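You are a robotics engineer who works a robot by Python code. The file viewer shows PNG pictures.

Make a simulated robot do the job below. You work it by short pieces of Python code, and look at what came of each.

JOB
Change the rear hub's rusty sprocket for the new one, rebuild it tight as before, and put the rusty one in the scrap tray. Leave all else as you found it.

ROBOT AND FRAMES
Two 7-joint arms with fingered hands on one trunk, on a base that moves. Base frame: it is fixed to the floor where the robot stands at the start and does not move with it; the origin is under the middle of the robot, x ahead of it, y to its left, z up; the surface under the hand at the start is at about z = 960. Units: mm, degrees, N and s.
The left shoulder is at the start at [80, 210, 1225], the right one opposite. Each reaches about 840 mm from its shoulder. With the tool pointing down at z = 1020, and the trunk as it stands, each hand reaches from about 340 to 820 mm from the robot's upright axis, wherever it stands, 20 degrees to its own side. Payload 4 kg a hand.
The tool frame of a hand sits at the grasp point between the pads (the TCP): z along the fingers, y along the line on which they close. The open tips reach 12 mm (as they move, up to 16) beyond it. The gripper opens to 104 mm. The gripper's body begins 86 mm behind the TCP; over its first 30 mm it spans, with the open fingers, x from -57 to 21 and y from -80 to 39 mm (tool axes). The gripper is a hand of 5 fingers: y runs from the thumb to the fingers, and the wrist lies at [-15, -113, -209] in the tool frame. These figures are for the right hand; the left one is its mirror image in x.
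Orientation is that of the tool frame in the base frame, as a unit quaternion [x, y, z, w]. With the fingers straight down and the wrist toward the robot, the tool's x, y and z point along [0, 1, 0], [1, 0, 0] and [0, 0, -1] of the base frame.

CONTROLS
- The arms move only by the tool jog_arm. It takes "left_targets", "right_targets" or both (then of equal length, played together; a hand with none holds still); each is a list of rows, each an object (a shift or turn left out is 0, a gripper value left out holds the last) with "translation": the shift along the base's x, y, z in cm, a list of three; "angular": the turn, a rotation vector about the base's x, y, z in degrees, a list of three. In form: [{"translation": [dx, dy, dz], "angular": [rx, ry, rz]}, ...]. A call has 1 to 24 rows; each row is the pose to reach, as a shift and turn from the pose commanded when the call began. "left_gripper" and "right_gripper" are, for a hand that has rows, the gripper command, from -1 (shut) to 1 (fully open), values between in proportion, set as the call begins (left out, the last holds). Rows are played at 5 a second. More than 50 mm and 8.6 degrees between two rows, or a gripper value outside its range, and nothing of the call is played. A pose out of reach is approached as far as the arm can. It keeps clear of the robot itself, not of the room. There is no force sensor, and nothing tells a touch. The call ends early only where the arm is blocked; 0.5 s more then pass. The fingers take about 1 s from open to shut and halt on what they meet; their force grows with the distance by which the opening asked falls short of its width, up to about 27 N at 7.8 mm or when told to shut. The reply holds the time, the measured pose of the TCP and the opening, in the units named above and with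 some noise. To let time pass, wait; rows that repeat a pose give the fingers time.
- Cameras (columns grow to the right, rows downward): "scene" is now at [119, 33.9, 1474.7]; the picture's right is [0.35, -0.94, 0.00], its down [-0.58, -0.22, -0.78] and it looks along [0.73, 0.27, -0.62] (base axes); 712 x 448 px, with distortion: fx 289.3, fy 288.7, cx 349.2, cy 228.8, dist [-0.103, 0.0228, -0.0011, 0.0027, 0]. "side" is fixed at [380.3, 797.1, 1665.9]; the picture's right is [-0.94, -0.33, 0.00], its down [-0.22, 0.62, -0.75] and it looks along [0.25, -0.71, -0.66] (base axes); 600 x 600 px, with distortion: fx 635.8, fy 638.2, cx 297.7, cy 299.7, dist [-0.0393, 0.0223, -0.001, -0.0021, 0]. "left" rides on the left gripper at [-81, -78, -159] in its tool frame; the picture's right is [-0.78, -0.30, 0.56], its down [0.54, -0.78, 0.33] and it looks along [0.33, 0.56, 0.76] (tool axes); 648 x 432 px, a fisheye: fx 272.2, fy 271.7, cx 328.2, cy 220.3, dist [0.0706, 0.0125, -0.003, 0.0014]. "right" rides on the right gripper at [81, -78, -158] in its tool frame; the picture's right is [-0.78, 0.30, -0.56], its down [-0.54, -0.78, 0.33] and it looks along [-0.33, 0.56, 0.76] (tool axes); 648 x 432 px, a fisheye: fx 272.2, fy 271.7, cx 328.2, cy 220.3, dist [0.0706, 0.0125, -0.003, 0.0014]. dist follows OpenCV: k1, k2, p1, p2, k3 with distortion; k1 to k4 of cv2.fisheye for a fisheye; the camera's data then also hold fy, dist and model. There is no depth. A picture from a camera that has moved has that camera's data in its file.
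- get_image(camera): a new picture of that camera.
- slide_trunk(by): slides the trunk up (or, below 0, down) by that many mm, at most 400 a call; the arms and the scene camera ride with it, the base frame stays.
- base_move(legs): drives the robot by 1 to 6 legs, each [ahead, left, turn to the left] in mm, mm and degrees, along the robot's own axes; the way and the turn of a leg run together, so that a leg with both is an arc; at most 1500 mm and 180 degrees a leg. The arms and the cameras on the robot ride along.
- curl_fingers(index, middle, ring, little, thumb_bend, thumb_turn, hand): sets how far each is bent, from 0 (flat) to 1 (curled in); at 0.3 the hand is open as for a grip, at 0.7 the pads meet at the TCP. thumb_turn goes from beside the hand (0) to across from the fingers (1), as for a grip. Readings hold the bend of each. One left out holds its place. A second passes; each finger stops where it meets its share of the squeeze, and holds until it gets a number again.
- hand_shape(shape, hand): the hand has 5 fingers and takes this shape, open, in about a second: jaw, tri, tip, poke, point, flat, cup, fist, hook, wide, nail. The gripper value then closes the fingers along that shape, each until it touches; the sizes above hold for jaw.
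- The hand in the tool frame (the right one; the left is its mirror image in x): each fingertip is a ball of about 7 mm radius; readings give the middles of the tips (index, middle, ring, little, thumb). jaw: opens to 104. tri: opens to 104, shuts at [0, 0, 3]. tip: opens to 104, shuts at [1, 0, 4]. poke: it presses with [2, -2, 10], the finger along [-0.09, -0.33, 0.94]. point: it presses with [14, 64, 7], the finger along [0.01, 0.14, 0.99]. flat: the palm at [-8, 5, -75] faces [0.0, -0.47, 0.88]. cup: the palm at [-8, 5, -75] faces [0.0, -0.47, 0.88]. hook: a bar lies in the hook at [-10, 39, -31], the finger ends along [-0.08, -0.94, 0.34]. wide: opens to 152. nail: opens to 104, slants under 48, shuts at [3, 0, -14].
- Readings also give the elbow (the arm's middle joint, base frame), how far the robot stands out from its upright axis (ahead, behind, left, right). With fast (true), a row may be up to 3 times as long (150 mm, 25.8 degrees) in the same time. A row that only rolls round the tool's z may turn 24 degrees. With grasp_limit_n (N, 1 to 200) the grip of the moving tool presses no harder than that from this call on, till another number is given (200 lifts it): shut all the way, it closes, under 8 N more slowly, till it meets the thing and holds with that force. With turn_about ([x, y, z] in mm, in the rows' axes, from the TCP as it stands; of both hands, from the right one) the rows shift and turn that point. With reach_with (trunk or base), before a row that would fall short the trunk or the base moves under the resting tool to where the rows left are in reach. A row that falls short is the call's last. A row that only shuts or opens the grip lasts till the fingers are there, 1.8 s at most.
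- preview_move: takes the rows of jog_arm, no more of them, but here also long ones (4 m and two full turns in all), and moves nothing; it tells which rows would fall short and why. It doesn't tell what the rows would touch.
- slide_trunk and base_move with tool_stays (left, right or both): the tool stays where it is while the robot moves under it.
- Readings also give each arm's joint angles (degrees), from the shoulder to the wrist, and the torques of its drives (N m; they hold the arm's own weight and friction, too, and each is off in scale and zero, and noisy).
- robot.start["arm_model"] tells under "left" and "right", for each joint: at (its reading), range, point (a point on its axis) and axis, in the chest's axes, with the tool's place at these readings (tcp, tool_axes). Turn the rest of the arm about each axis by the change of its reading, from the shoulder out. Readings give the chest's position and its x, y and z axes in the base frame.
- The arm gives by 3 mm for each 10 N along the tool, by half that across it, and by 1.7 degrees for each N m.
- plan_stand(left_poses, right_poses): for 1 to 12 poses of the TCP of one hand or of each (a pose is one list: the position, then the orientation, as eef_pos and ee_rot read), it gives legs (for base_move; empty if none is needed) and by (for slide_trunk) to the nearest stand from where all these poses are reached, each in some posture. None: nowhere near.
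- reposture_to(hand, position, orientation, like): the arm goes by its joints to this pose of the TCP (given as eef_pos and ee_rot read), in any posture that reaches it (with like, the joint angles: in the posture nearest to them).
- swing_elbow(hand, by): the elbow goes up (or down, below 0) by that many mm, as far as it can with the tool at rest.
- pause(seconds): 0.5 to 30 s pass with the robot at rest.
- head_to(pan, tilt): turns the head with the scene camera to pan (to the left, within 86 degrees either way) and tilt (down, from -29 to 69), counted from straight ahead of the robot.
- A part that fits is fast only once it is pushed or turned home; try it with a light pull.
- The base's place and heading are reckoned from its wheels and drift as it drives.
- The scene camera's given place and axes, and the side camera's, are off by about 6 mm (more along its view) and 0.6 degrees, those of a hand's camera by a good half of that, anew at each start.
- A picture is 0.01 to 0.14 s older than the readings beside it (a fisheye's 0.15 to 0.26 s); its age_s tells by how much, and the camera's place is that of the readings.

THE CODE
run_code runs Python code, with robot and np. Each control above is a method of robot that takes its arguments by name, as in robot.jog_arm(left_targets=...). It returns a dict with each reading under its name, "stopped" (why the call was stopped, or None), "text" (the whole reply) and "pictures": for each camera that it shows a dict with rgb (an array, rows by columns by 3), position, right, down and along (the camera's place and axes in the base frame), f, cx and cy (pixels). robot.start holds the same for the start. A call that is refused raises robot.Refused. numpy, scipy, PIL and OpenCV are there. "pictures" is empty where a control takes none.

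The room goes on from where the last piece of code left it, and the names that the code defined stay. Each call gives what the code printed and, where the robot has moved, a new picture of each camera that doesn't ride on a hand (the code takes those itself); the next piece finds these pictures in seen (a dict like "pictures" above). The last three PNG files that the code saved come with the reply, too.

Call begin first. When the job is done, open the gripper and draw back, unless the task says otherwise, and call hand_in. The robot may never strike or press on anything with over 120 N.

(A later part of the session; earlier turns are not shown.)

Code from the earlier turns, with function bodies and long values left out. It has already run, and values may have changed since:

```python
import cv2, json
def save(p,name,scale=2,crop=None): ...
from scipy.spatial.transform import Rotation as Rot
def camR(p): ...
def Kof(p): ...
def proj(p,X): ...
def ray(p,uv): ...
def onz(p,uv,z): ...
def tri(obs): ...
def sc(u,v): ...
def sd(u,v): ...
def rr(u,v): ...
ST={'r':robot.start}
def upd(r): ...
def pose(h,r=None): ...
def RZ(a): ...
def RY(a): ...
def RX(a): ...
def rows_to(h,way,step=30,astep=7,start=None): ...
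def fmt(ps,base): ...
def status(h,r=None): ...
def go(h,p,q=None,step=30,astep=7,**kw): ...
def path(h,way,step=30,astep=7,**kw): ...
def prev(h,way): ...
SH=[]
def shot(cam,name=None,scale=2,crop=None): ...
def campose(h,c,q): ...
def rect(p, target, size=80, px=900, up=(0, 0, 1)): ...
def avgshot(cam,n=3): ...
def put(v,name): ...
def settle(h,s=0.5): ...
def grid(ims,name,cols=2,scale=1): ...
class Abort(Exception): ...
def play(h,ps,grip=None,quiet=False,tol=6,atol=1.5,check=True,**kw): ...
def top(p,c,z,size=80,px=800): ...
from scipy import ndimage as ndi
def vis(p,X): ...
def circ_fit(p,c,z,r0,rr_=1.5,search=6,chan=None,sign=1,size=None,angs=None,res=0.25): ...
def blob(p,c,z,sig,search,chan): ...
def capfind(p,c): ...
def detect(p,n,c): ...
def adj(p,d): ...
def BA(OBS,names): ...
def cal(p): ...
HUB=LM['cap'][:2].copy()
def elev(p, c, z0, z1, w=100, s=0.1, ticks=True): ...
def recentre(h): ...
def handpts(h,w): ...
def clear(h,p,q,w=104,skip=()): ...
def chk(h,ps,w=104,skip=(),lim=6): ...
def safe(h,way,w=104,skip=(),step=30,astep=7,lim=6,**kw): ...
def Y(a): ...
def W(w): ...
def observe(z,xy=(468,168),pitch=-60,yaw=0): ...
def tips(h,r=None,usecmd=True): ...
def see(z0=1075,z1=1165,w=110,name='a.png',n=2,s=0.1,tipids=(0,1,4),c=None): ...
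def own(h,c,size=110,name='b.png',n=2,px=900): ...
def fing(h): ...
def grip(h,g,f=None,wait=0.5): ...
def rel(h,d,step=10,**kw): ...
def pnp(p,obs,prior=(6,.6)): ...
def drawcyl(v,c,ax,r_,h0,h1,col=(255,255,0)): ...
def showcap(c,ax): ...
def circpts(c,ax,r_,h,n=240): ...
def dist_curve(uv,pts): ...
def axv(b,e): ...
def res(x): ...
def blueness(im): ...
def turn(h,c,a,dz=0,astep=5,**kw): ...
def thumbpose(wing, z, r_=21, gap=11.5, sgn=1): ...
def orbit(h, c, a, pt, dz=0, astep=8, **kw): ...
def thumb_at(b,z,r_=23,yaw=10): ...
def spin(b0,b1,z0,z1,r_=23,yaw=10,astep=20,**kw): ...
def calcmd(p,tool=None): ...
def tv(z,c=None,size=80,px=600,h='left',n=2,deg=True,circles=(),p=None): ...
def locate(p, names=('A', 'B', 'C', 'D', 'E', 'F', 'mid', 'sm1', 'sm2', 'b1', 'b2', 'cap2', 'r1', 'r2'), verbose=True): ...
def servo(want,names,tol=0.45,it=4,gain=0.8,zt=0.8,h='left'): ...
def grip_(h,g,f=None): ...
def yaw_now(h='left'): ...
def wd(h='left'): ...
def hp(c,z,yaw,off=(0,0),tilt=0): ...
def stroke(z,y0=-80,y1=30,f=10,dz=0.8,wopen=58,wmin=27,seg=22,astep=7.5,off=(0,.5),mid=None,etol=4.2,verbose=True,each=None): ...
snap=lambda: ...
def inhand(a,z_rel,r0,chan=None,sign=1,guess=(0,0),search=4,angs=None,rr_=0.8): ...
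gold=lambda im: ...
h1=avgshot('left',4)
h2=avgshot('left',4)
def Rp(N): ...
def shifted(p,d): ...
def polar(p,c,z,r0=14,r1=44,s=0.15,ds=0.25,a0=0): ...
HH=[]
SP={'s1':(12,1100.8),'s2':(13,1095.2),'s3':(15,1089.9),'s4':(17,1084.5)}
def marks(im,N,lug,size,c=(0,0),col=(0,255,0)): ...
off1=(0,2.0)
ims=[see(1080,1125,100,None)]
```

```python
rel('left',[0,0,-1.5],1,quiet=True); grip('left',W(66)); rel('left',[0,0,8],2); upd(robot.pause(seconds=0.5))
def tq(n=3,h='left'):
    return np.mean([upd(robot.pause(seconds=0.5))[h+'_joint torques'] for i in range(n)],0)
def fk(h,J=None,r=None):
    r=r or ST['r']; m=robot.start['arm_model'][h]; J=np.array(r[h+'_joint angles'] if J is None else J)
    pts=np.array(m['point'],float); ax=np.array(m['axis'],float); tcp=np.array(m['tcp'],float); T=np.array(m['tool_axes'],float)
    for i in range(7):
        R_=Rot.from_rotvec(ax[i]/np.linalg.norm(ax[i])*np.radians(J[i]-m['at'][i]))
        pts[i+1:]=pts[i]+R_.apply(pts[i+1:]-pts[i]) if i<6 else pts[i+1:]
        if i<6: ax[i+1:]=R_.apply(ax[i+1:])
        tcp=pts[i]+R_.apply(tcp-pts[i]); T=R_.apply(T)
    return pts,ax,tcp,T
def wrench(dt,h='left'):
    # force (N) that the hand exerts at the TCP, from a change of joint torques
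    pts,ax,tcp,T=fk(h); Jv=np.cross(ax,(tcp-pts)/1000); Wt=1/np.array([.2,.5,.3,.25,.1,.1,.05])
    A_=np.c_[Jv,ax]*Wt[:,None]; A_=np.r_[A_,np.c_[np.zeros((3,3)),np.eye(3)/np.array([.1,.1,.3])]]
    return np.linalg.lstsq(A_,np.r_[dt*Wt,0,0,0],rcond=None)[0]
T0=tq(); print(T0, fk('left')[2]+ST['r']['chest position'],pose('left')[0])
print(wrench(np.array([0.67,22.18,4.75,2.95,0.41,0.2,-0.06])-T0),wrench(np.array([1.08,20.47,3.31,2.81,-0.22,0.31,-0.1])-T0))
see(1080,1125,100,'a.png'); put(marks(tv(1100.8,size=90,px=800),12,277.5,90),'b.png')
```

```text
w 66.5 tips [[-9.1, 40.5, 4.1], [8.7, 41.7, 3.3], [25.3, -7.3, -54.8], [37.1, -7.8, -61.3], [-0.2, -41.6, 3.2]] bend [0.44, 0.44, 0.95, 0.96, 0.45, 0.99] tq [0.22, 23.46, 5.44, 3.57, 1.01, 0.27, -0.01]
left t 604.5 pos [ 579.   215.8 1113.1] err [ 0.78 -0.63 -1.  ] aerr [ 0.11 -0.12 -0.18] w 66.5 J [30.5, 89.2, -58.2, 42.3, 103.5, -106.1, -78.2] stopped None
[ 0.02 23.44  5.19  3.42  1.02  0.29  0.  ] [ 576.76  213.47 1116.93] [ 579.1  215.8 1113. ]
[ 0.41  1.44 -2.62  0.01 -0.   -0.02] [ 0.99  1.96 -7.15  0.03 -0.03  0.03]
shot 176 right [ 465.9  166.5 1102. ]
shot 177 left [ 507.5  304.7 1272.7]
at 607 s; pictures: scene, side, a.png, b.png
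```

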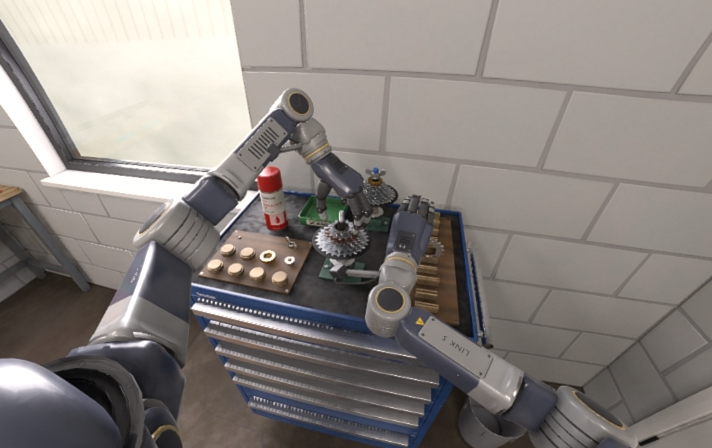

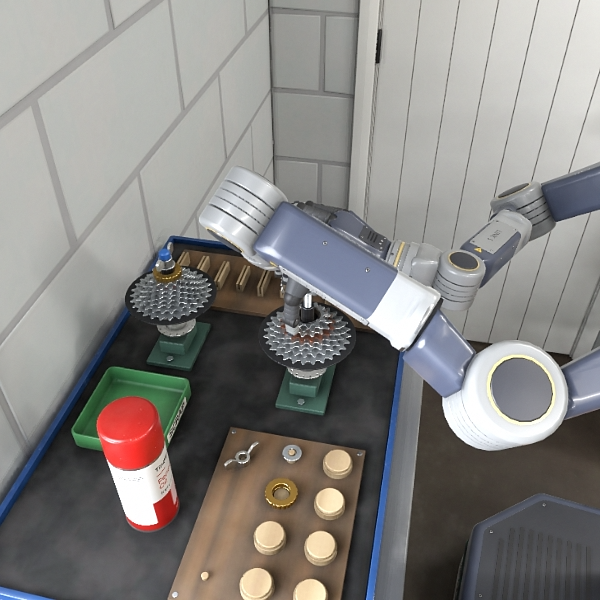

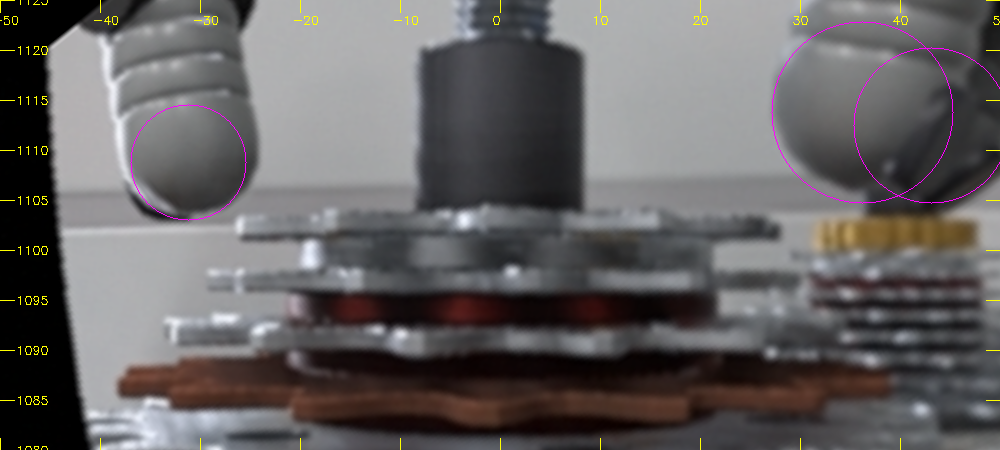

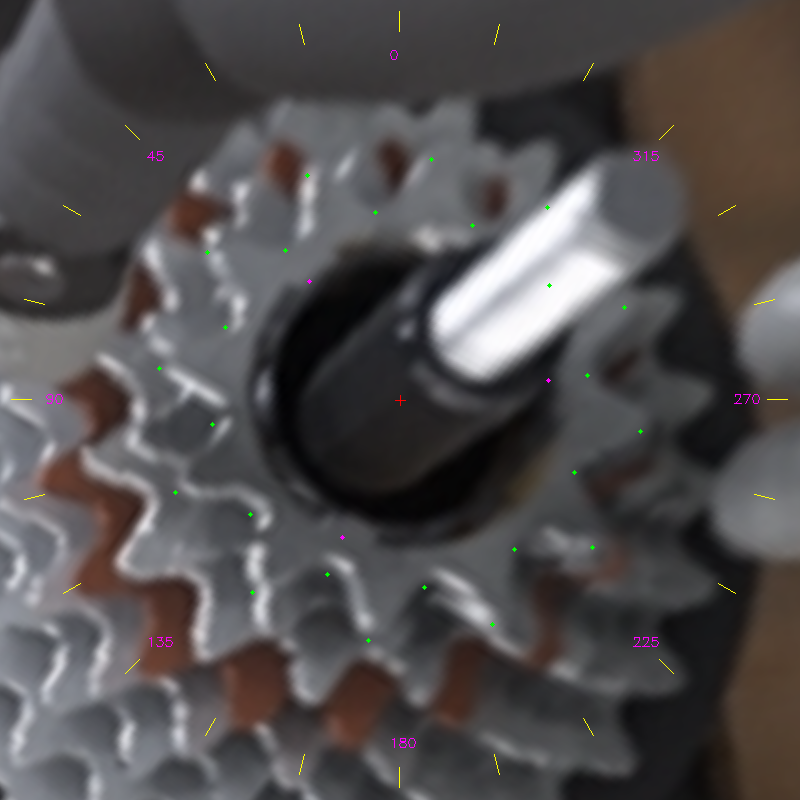

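```python
def observe2(z,b=172.5,D=118):
    c=HUB+D*axv(b,0)[:2]; observe(z,c,-60,b-203)
observe2(1100)
def hubfix(z=1100.8,r0=17.6,angs=None,show=True):
    a=avgshot('left',2); y=yaw_now(); cb=y+226   # camera's bearing from the hub
    angs=np.arange(cb-100,cb+100,4) if angs is None else angs
    X_,r_,s=circ_fit(calcmd(a),HUB,z,r0,0.6,3,sign=-1,angs=angs); d=X_[:2]-HUB
    if show: print('hub seen at',d,'r',round(r_,2),'score',round(s,1))
    return d,a
def see(z0=1075,z1=1165,w=110,name='a.png',n=2,s=0.1,tipids=(),c=None,fix=True):
    c=HUB if c is None else c
    p=cal(avgshot('right',n))
    if fix:
        du,dz=sleevefix(p); d=np.r_[c[:2]-p['position'][:2],0]; d/=np.linalg.norm(d); p=shifted(p,-du*np.cross(d,[0,0,1])-[0,0,dz])
    im=elev(p,c,z0,z1,w,s)
    d=np.r_[c[:2]-p['position'][:2],0]; Dd=np.linalg.norm(d); d/=Dd; rt=np.cross(d,[0,0,1])
    for k in tipids:
        v=tips('left')[k]-p['position']; f=Dd/(v@d); u=v@rt*f; z=p['position'][2]+v[2]*f
        cv2.circle(im,(int((w/2+u)/s),int((z1-z)/s)),int(7*f/s),(255,0,255),1)
    if name: put(im,name)
    ST['obs']=p; return im
def sleevefix(p):
    im=elev(p,HUB,1108,1128,30,0.1,False).astype(float).mean(2)
    row=im[125:145].mean(0); g=np.gradient(ndi.gaussian_filter1d(row,2))
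    xr=200+np.argmax(g[200:275]); du=(xr-149.5)*.1-8.3
    col=im[:,xr-22:xr-12].mean(1); g=np.gradient(ndi.gaussian_filter1d(col,2)); y=60+np.argmin(g[60:140])
    ztop=1128-y*.1; f=118/(118-5.3); zt=p['position'][2]+(ztop-p['position'][2])/(f if p['position'][2]<1118 else 1/f)
    return du,zt-1118.2
off1=(0.3,-0.5)
go('left',*hp(HUB,1110,-97.5,off1,-1),quiet=True); go('left',*hp(HUB,1105,-97.5,off1,-1),step=2); settle('left')
d,a=hubfix(); T0=tq(2)
ims=[see(1083,1123,100,None,tipids=(0,1,4))]; print(sleevefix(cal(SH[-1])))
put(ims[0],'a.png')
```

```text
left t 610.1 pos [ 577.9  214.3 1104.7] err [ 0.3   0.31 -0.31] aerr [-0.05 -0.18 -0.07] w 66.5 J [31.0, 87.7, -57.9, 43.1, 103.5, -105.4, -78.3] stopped None
shot 178 left [ 507.1  305.9 1262.5]
hub seen at [ 0.79 -0.53] r 17.19 score 3.0
shot 179 right [ 458.2  231.7 1100.8]
(np.float64(-1.9500000000000002), np.float64(0.6416890481434621))
at 612 s; pictures: scene, side, a.png
```

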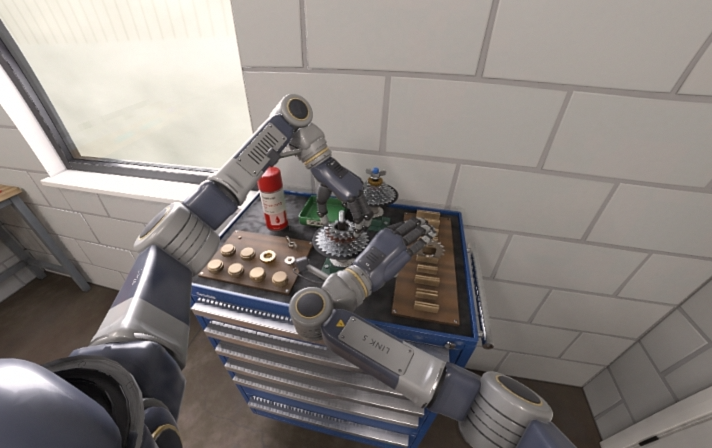

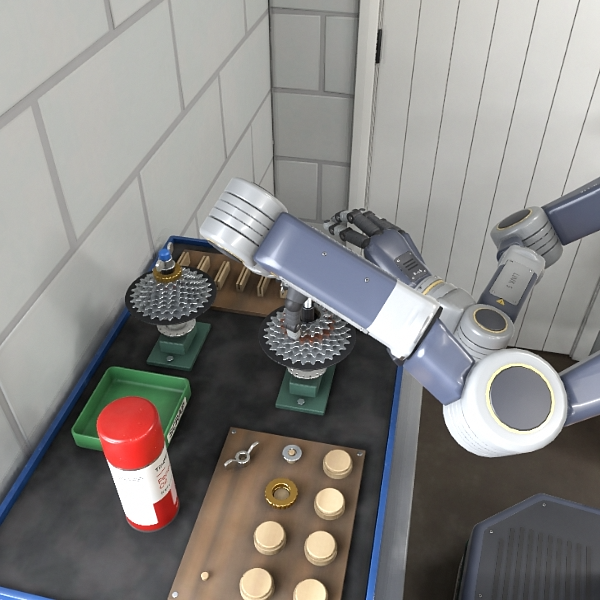

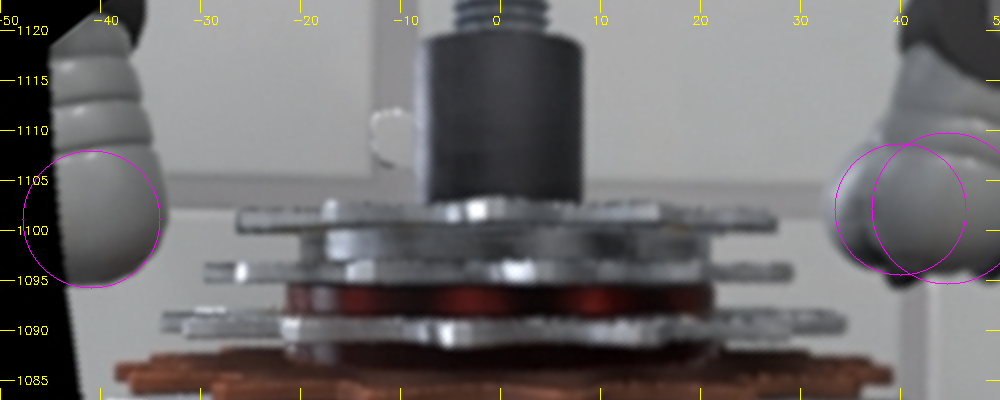

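```python
SP={'s1':(12,1102.2),'s2':(13,1096.8),'s3':(15,1091.5),'s4':(17,1086.2)}
grip('left',-1,5); print('F',wrench(tq(2)-T0))
ims=[see(1083,1123,100,None,tipids=())]
put(ims[0],'a.png'); put(marks(tv(1102.2,size=90,px=800),12,277.5,90),'b.png')
```

```text
w 46.0 tips [[-8.7, 28.6, 4.4], [9.0, 30.4, 4.1], [25.1, -8.1, -61.9], [35.6, -8.2, -66.3], [0.2, -32.3, 3.3]] bend [0.53, 0.52, 0.99, 1.0, 0.51, 1.0] tq [0.34, 22.99, 4.67, 3.32, 0.71, 0.21, -0.05]
F [ 0.23  0.6  -1.92  0.01  0.   -0.01]
shot 180 right [ 458.1  231.6 1100.8]
shot 181 left [ 507.4  306.  1261.3]
at 615 s; pictures: scene, side, a.png, b.png
```

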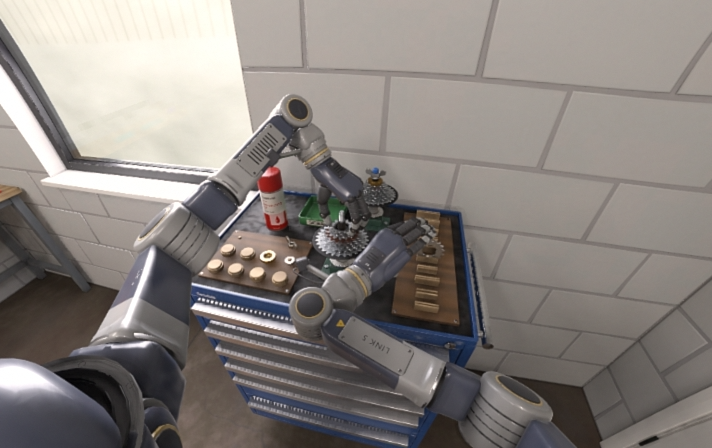

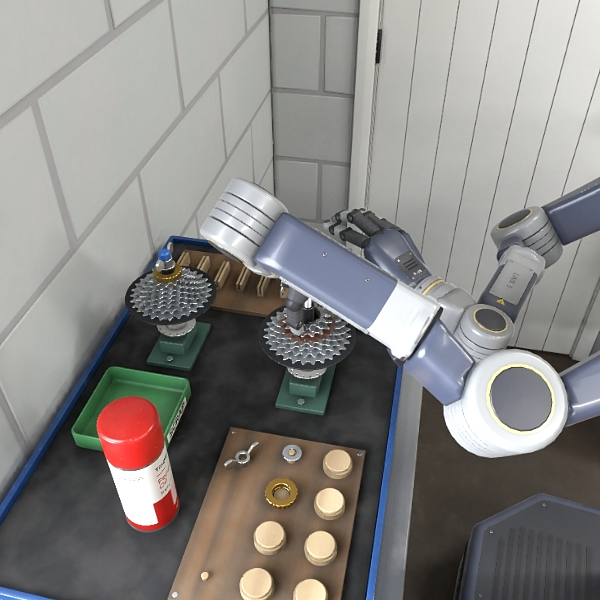

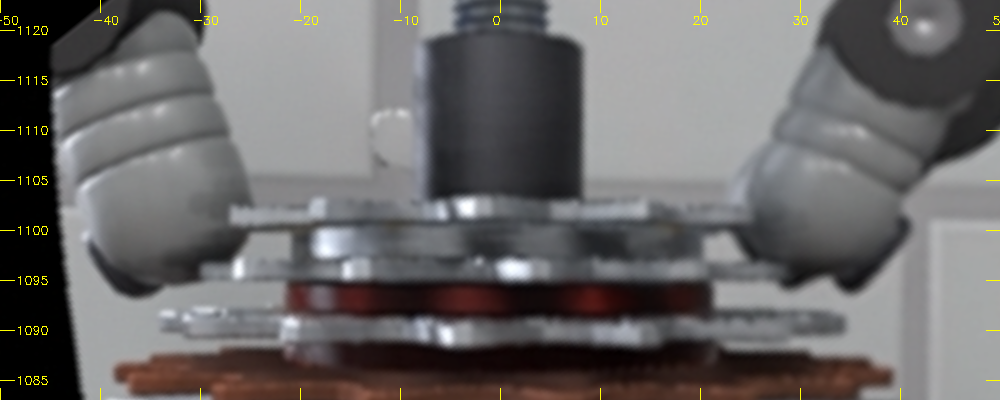

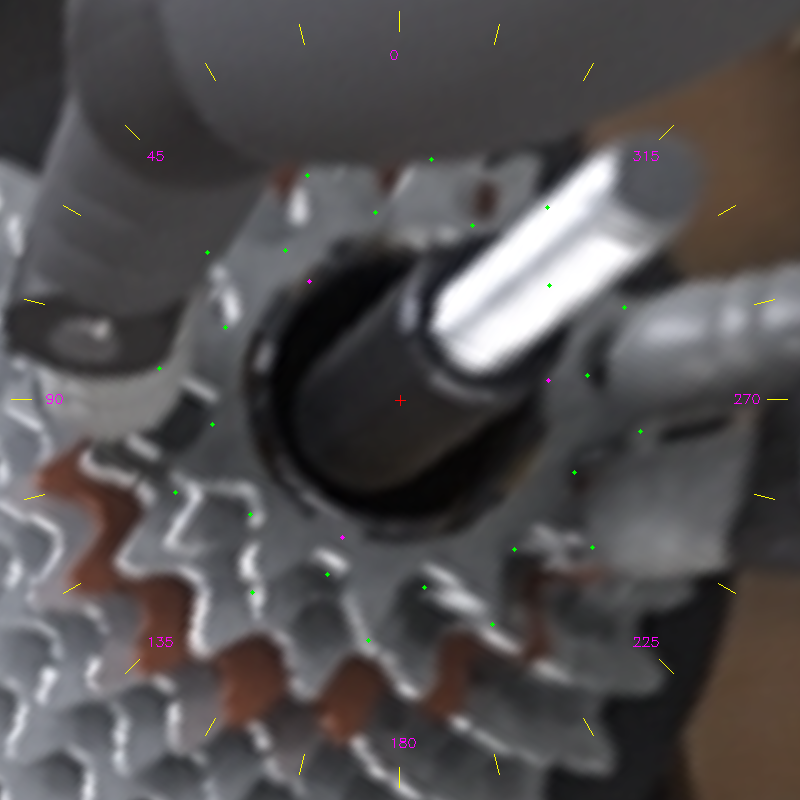

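```python
ims=[]
for k in range(3):
    rel('left',[0,0,1],1,quiet=True); upd(robot.pause(seconds=0.5)); fing('left'); print('F',wrench(np.array(ST['r']['left_joint torques'])-T0)[:3])
    ims.append(see(1088,1118,100,None))
    if wd()<42: break
grid(ims,'a.png',1)
```

```text
w 46.0 tips [[-7.7, 29.1, 3.6], [9.0, 30.4, 4.1], [25.2, -5.8, -64.6], [37.1, -6.8, -70.4], [0.2, -32.3, 3.3]] bend [0.53, 0.52, 1.0, 1.0, 0.51, 1.0] tq [0.55, 22.79, 4.68, 3.26, 0.7, 0.11, 0.01]
F [-0.39  0.91 -1.53]
shot 182 right [ 458.2  231.6 1100.8]
w 44.6 tips [[-8.4, 28.8, 4.8], [9.0, 30.4, 4.1], [25.2, -5.8, -64.6], [37.1, -6.8, -70.4], [0.8, -30.7, 2.2]] bend [0.53, 0.53, 1.0, 1.0, 0.51, 1.0] tq [0.58, 23.0, 4.37, 2.73, 0.43, 0.21, -0.06]
F [ 0.71  1.36 -2.43]
shot 183 right [ 458.   231.5 1100.9]
w 39.1 tips [[-8.5, 22.8, 2.8], [8.7, 27.2, 3.9], [24.9, -5.3, -64.4], [37.1, -6.8, -70.4], [-0.4, -25.7, 2.2]] bend [0.58, 0.55, 1.0, 1.0, 0.54, 1.0] tq [0.35, 20.94, 3.03, 2.49, 0.1, 0.13, -0.13]
F [ 0.49  0.87 -7.2 ]
shot 184 right [ 457.8  231.3 1100.9]
at 618 s; pictures: scene, side, a.png
```

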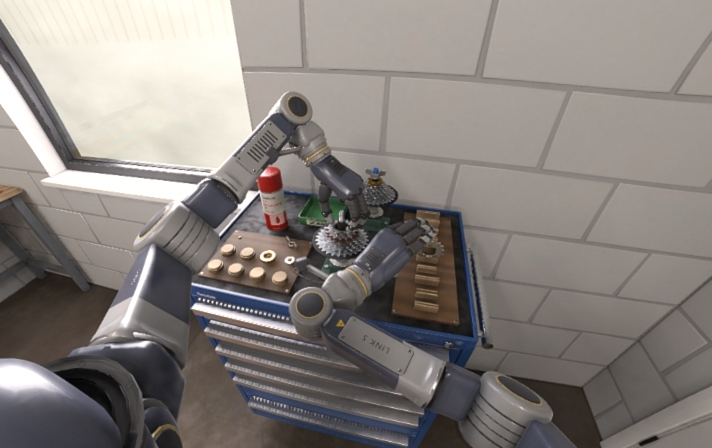

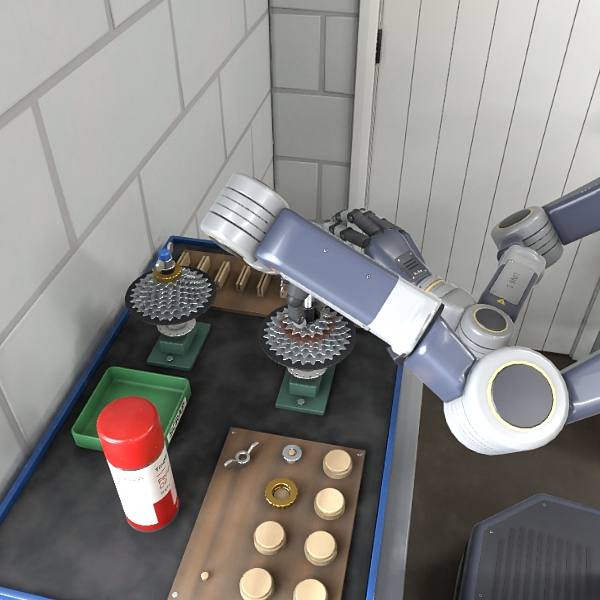

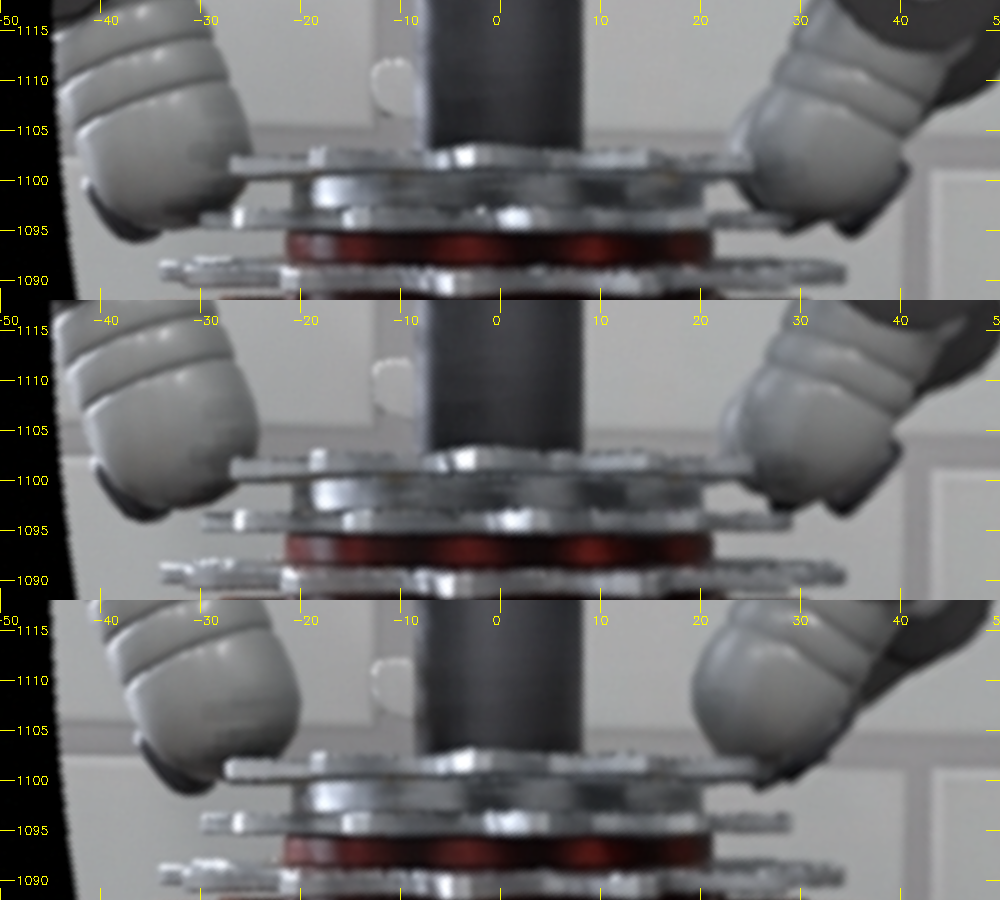

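```python
grip_('left',W(66)); go('left',*hp(HUB,1108,-97.5,off1,-1.8),quiet=True); go('left',*hp(HUB,1102.6,-97.5,off1,-1.8),step=2); settle('left')
T0=tq(1); ims=[see(1085,1115,100,None)]
def F(): 
    f=wrench(np.array(ST['r']['left_joint torques'])-T0); print('F',f[:3],'M',f[3:]); return f
grip('left',-1,6); F(); ims.append(see(1085,1115,100,None))
for k in range(2):
    rel('left',[0,0,1.5],1,quiet=True); upd(robot.pause(seconds=0.5)); fing('left'); F()
    ims.append(see(1085,1115,100,None))
    if wd()<40: break
grid(ims,'a.png',1)
```

```text
left t 620.8 pos [ 578.3  213.7 1101.7] err [ 0.7  -0.29 -0.92] aerr [-0.02  0.23 -0.07] w 67.5 J [30.9, 87.2, -57.5, 42.6, 103.6, -105.6, -78.7] stopped None
shot 185 right [ 458.2  231.7 1100.8]
w 38.0 tips [[-9.9, 24.0, 4.1], [8.9, 24.3, 3.1], [25.1, -6.4, -63.8], [35.7, -6.7, -68.8], [-1.0, -26.3, 2.5]] bend [0.57, 0.57, 1.0, 1.0, 0.54, 1.0] tq [0.29, 19.84, 2.9, 2.4, -0.09, 0.08, -0.15]
F [ 0.51  0.86 -9.13] M [-0.02  0.03 -0.09]
shot 186 right [ 457.8  231.3 1100.9]
w 37.9 tips [[-9.9, 24.0, 4.1], [8.9, 24.3, 3.1], [24.9, -4.3, -65.4], [36.6, -5.1, -69.7], [0.0, -24.8, 3.1]] bend [0.57, 0.57, 1.0, 1.0, 0.54, 1.0] tq [0.44, 20.66, 3.15, 3.19, 0.17, -0.06, -0.02]
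F [-0.84  0.72 -6.99] M [ 0.02 -0.01  0.  ]
shot 187 right [ 458.   231.5 1101. ]
at 625 s; pictures: scene, side, a.png
```

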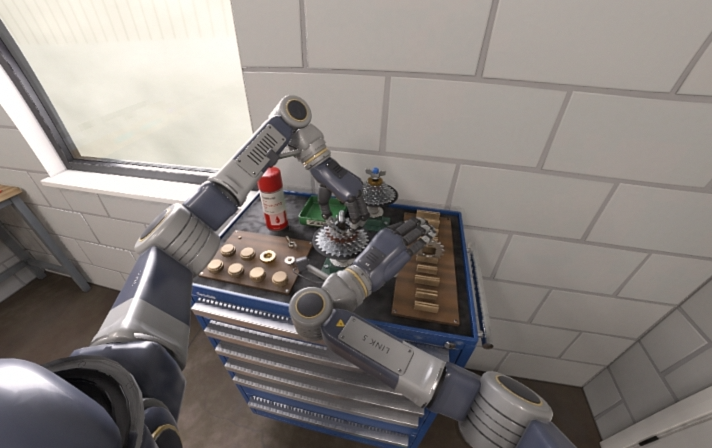

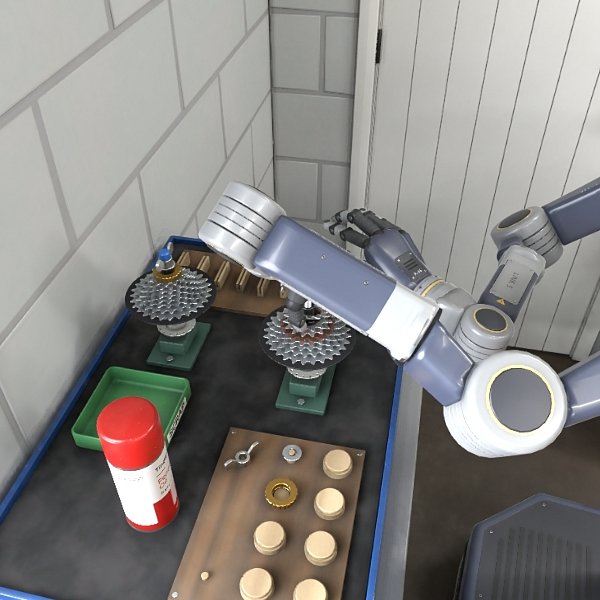

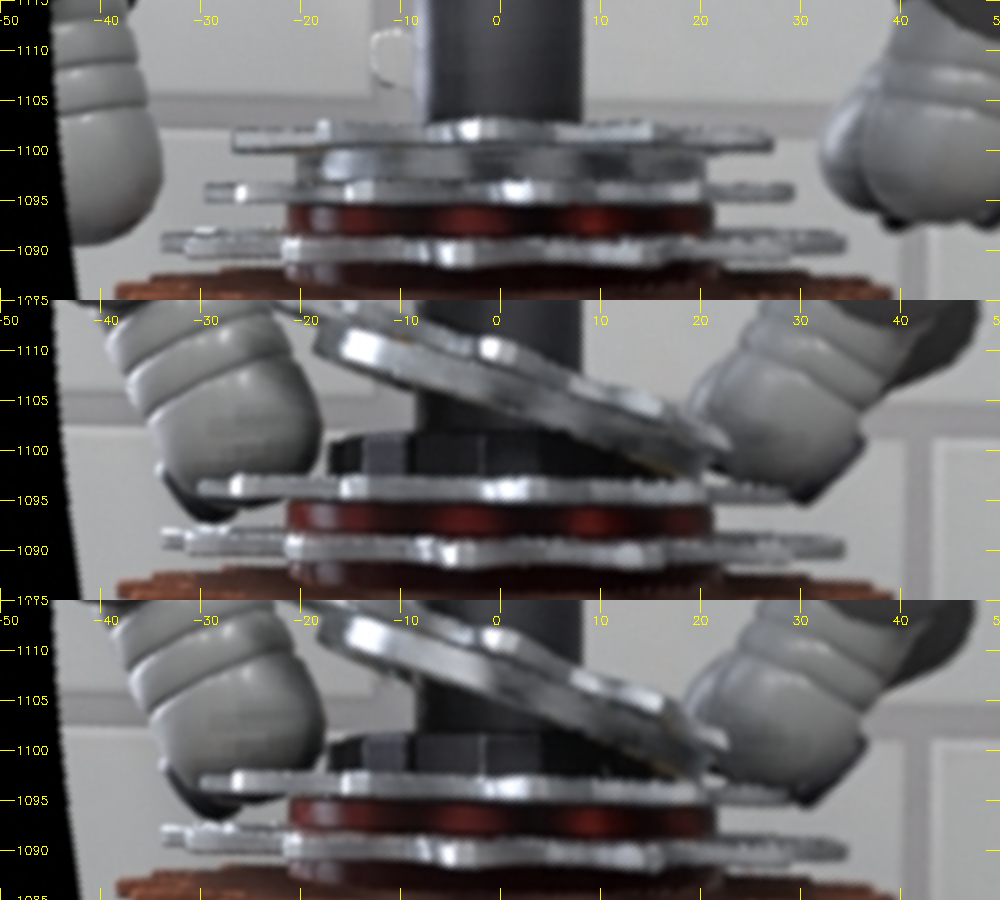

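```python
im=see(1075,1150,100,'a.png',tipids=(0,1,4))
p=avgshot('left'); save(p,'b.png',2)
p=avgshot('right'); save(p,'c.png',2)
fing('left'); status('left')
print(robot.start.keys())
```

```text
shot 188 right [ 458.   231.5 1101. ]
shot 189 left [ 508.6  307.3 1260.8]
shot 190 right [ 458.   231.5 1101. ]
w 37.9 tips [[-9.9, 24.0, 4.1], [8.9, 24.3, 3.1], [24.9, -4.3, -65.4], [36.6, -5.1, -69.7], [0.0, -24.8, 3.1]] bend [0.57, 0.57, 1.0, 1.0, 0.54, 1.0] tq [0.44, 20.66, 3.15, 3.19, 0.17, -0.06, -0.02]
left t 625.4 pos [ 575.9  213.4 1104.5] err [-1.7  -0.59  0.38] aerr [-0.26  0.13 -0.18] w 37.9 J [30.9, 87.3, -57.3, 42.7, 103.8, -105.7, -78.6] stopped None
dict_keys(['stopped', 'text', 't', 'left_eef_pos', 'left_ee_rot', 'left_width', 'left_shape', 'left_bend', 'left_fingertips', 'left_joint angles', 'left_joint torques', 'left_elbow', 'right_eef_pos', 'right_ee_rot', 'right_width', 'right_shape', 'right_bend', 'right_fingertips', 'right_joint angles', 'right_joint torques', 'right_elbow', 'trunk travel left (down, up)', 'robot x, y, heading', 'stands out', 'chest position', 'chest axes', 'head pan, tilt', 'pictures', 'arm_model'])
at 625 s; pictures: a.png, b.png, c.png
```

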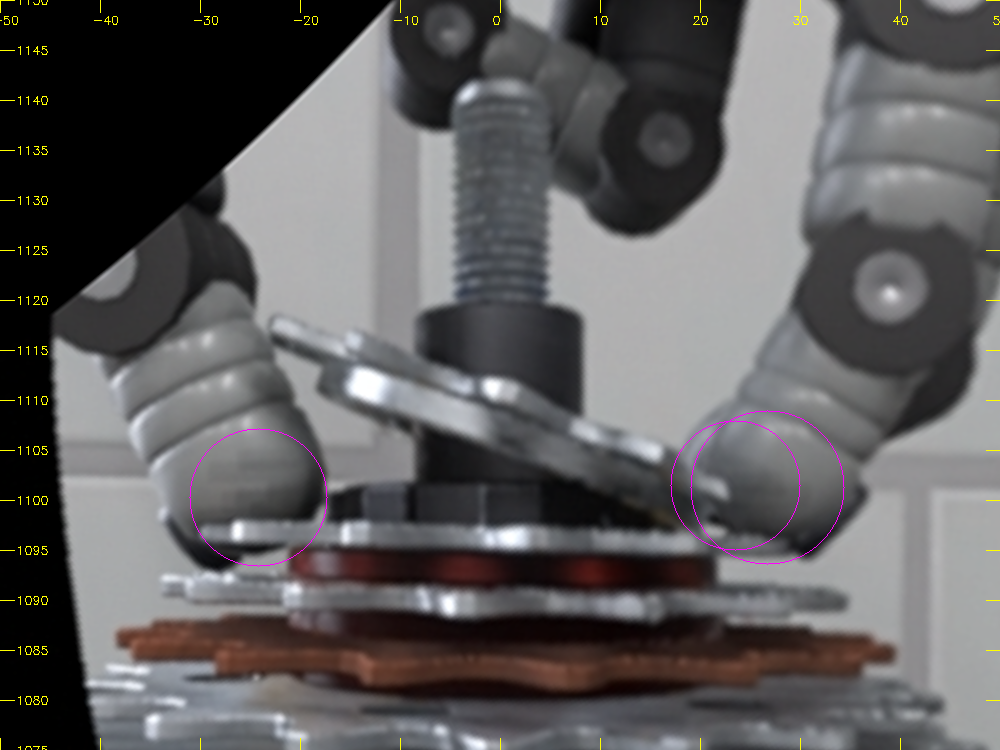

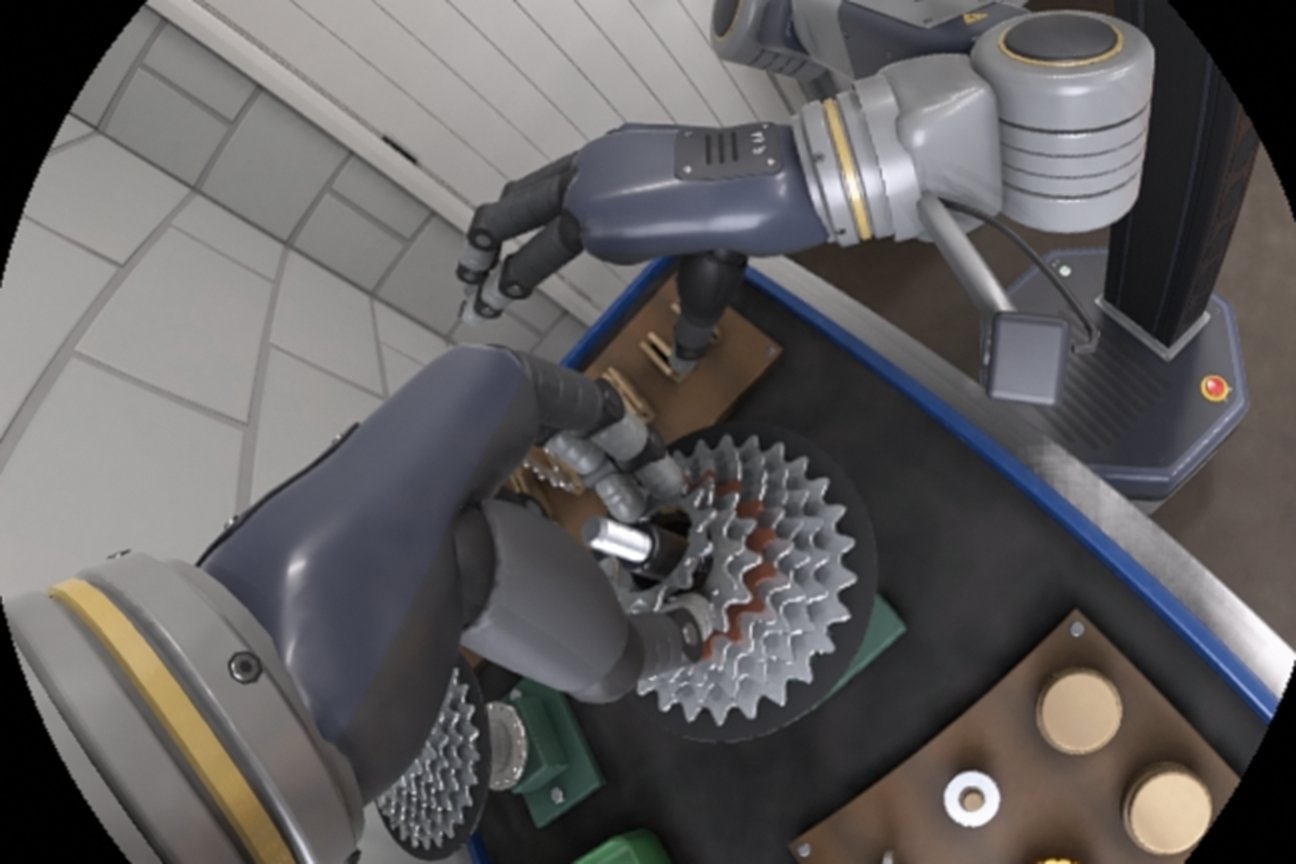

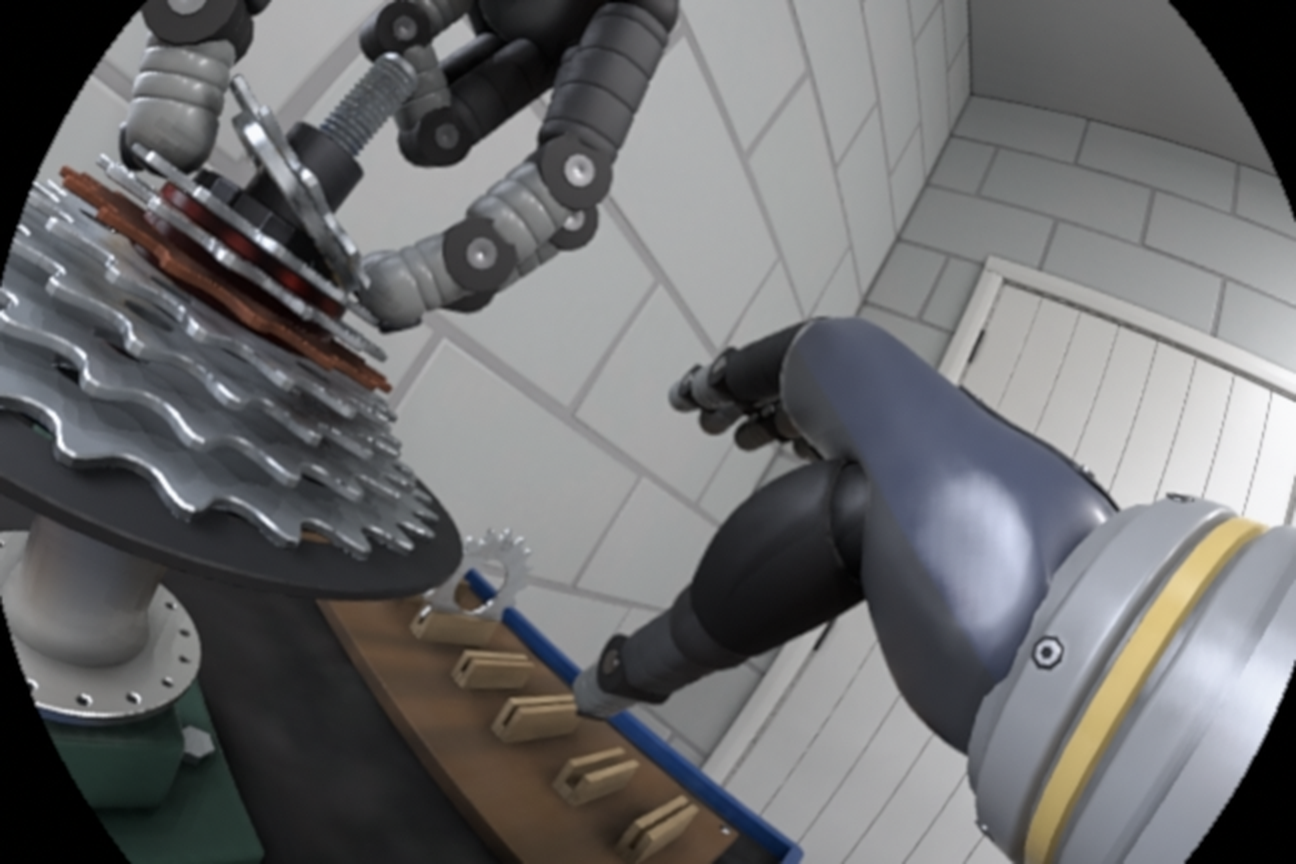

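```python
ims=[]
for w_ in (42,46,52):
    grip('left',W(w_),6); ims.append(see(1080,1125,90,None,n=1,tipids=(0,1,4)))
put(np.vstack(ims),'a.png')
```

```text
w 43.9 tips [[-8.2, 27.8, 3.2], [9.0, 28.4, 4.0], [24.5, -6.8, -55.5], [36.7, -8.1, -61.8], [-0.7, -30.6, 3.1]] bend [0.54, 0.54, 0.95, 0.96, 0.53, 1.0] tq [0.03, 19.55, 3.28, 3.34, 0.36, 0.22, -0.05]
shot 191 right [ 457.9  231.7 1100.9]
w 42.5 tips [[-9.4, 27.7, 3.6], [8.8, 27.8, 2.7], [24.7, -6.5, -59.5], [36.2, -7.1, -65.8], [0.0, -28.2, 3.2]] bend [0.53, 0.54, 0.98, 0.99, 0.54, 1.0] tq [-0.01, 22.56, 4.29, 3.13, 0.81, 0.25, -0.04]
shot 192 right [ 458.   231.6 1101. ]
w 51.7 tips [[-8.8, 32.7, 3.9], [8.6, 33.1, 4.0], [25.2, -7.1, -55.0], [36.4, -7.9, -62.2], [0.0, -33.8, 2.6]] bend [0.5, 0.5, 0.95, 0.96, 0.5, 1.0] tq [0.03, 23.46, 5.13, 3.89, 1.08, 0.31, 0.0]
shot 193 right [ 458.2  231.7 1100.8]
at 631 s; pictures: scene, side, a.png
```

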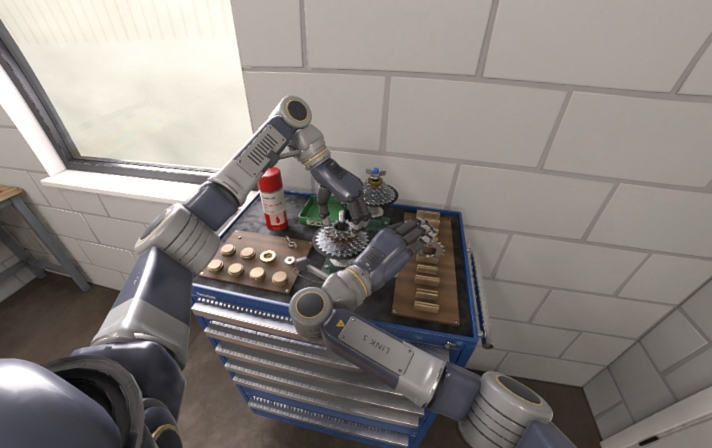

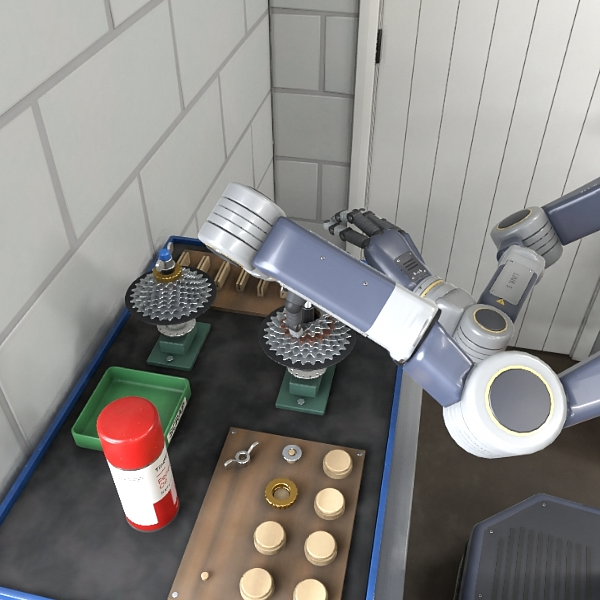

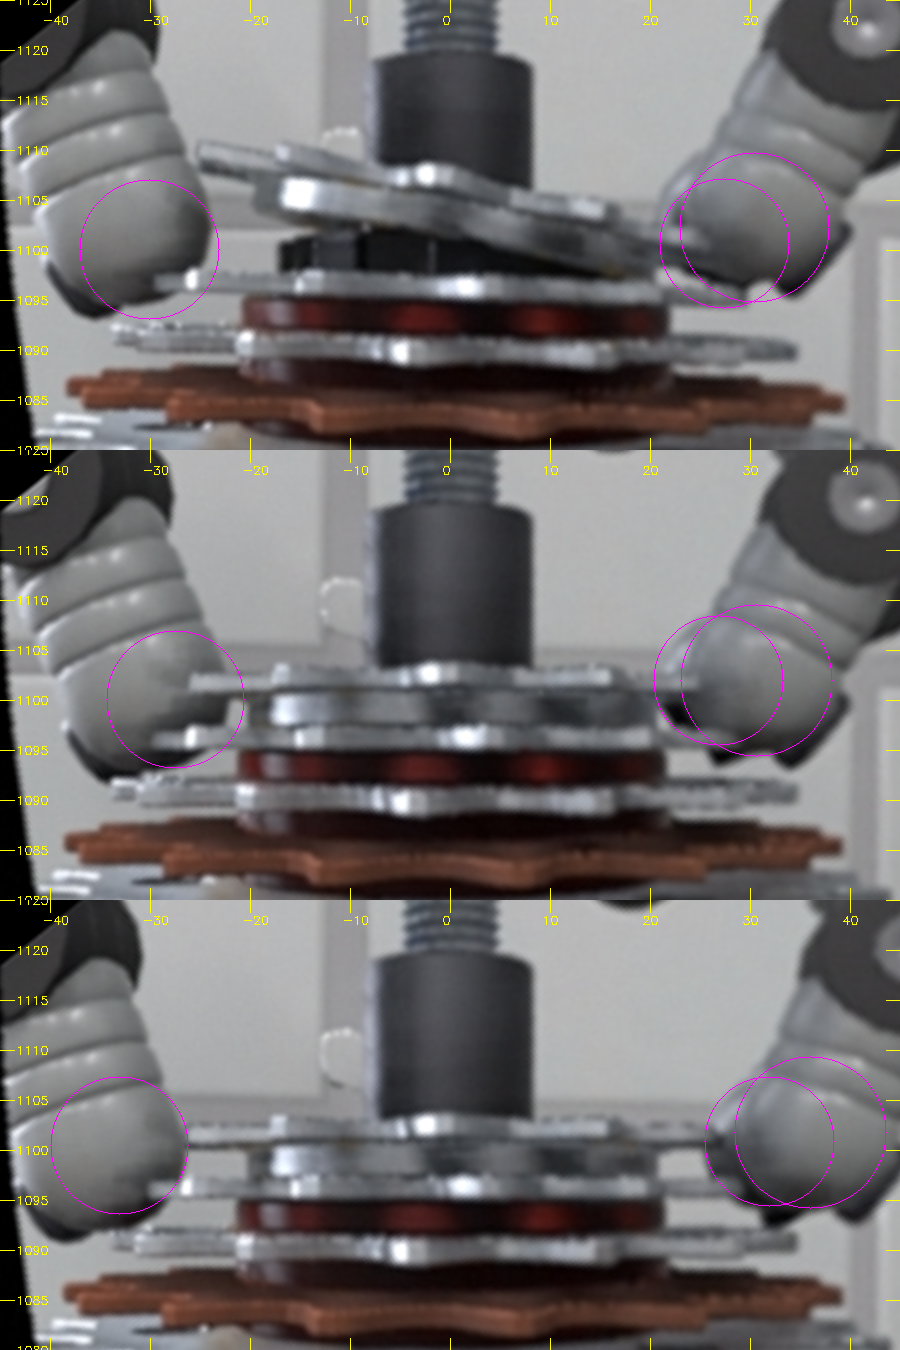

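```python
ims=[]
grip('left',-1,4); status('left'); ims.append(see(1085,1120,90,None,n=1,tipids=(0,1,4)))
for k in range(3):
    rel('left',[0,0,1.2],quiet=True); upd(robot.pause(seconds=0.5)); fing('left'); ims.append(see(1085,1120,90,None,n=1,tipids=(0,1,4)))
put(np.vstack(ims),'a.png')
```

```text
w 45.2 tips [[-8.0, 27.8, 3.9], [8.9, 30.1, 4.0], [24.9, -7.4, -61.3], [36.1, -7.7, -66.7], [0.3, -30.7, 2.9]] bend [0.54, 0.53, 0.99, 1.0, 0.51, 1.0] tq [0.41, 22.63, 4.63, 3.24, 0.59, 0.18, -0.02]
left t 632.7 pos [ 576.6  214.8 1103.1] err [-1.    0.81 -1.02] aerr [-0.03  0.11 -0.07] w 45.2 J [30.9, 87.3, -57.4, 42.6, 103.6, -105.7, -78.6] stopped None
shot 194 right [ 458.1  231.5 1100.9]
w 44.9 tips [[-8.0, 27.8, 3.9], [8.9, 30.1, 4.0], [24.8, -6.2, -62.2], [36.9, -6.7, -66.8], [0.3, -30.7, 2.9]] bend [0.54, 0.53, 0.99, 1.0, 0.51, 1.0] tq [0.68, 23.79, 4.93, 3.42, 0.79, 0.07, 0.01]
shot 195 right [ 458.2  231.5 1100.8]
w 44.9 tips [[-8.0, 27.8, 3.9], [8.9, 30.1, 4.0], [24.8, -6.2, -62.2], [36.9, -6.7, -66.8], [0.3, -30.7, 2.9]] bend [0.54, 0.53, 0.99, 1.0, 0.51, 1.0] tq [0.5, 23.7, 5.21, 3.35, 0.8, 0.16, -0.01]
shot 196 right [ 458.2  231.5 1100.8]
w 44.7 tips [[-8.0, 27.8, 3.9], [8.9, 30.1, 4.0], [24.8, -6.2, -62.2], [36.9, -6.7, -66.8], [0.2, -30.1, 3.3]] bend [0.54, 0.53, 0.99, 1.0, 0.51, 1.0] tq [0.99, 23.94, 5.17, 3.18, 0.64, 0.17, -0.02]
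shot 197 right [ 458.2  231.4 1100.8]
at 636 s; pictures: scene, side, a.png
```

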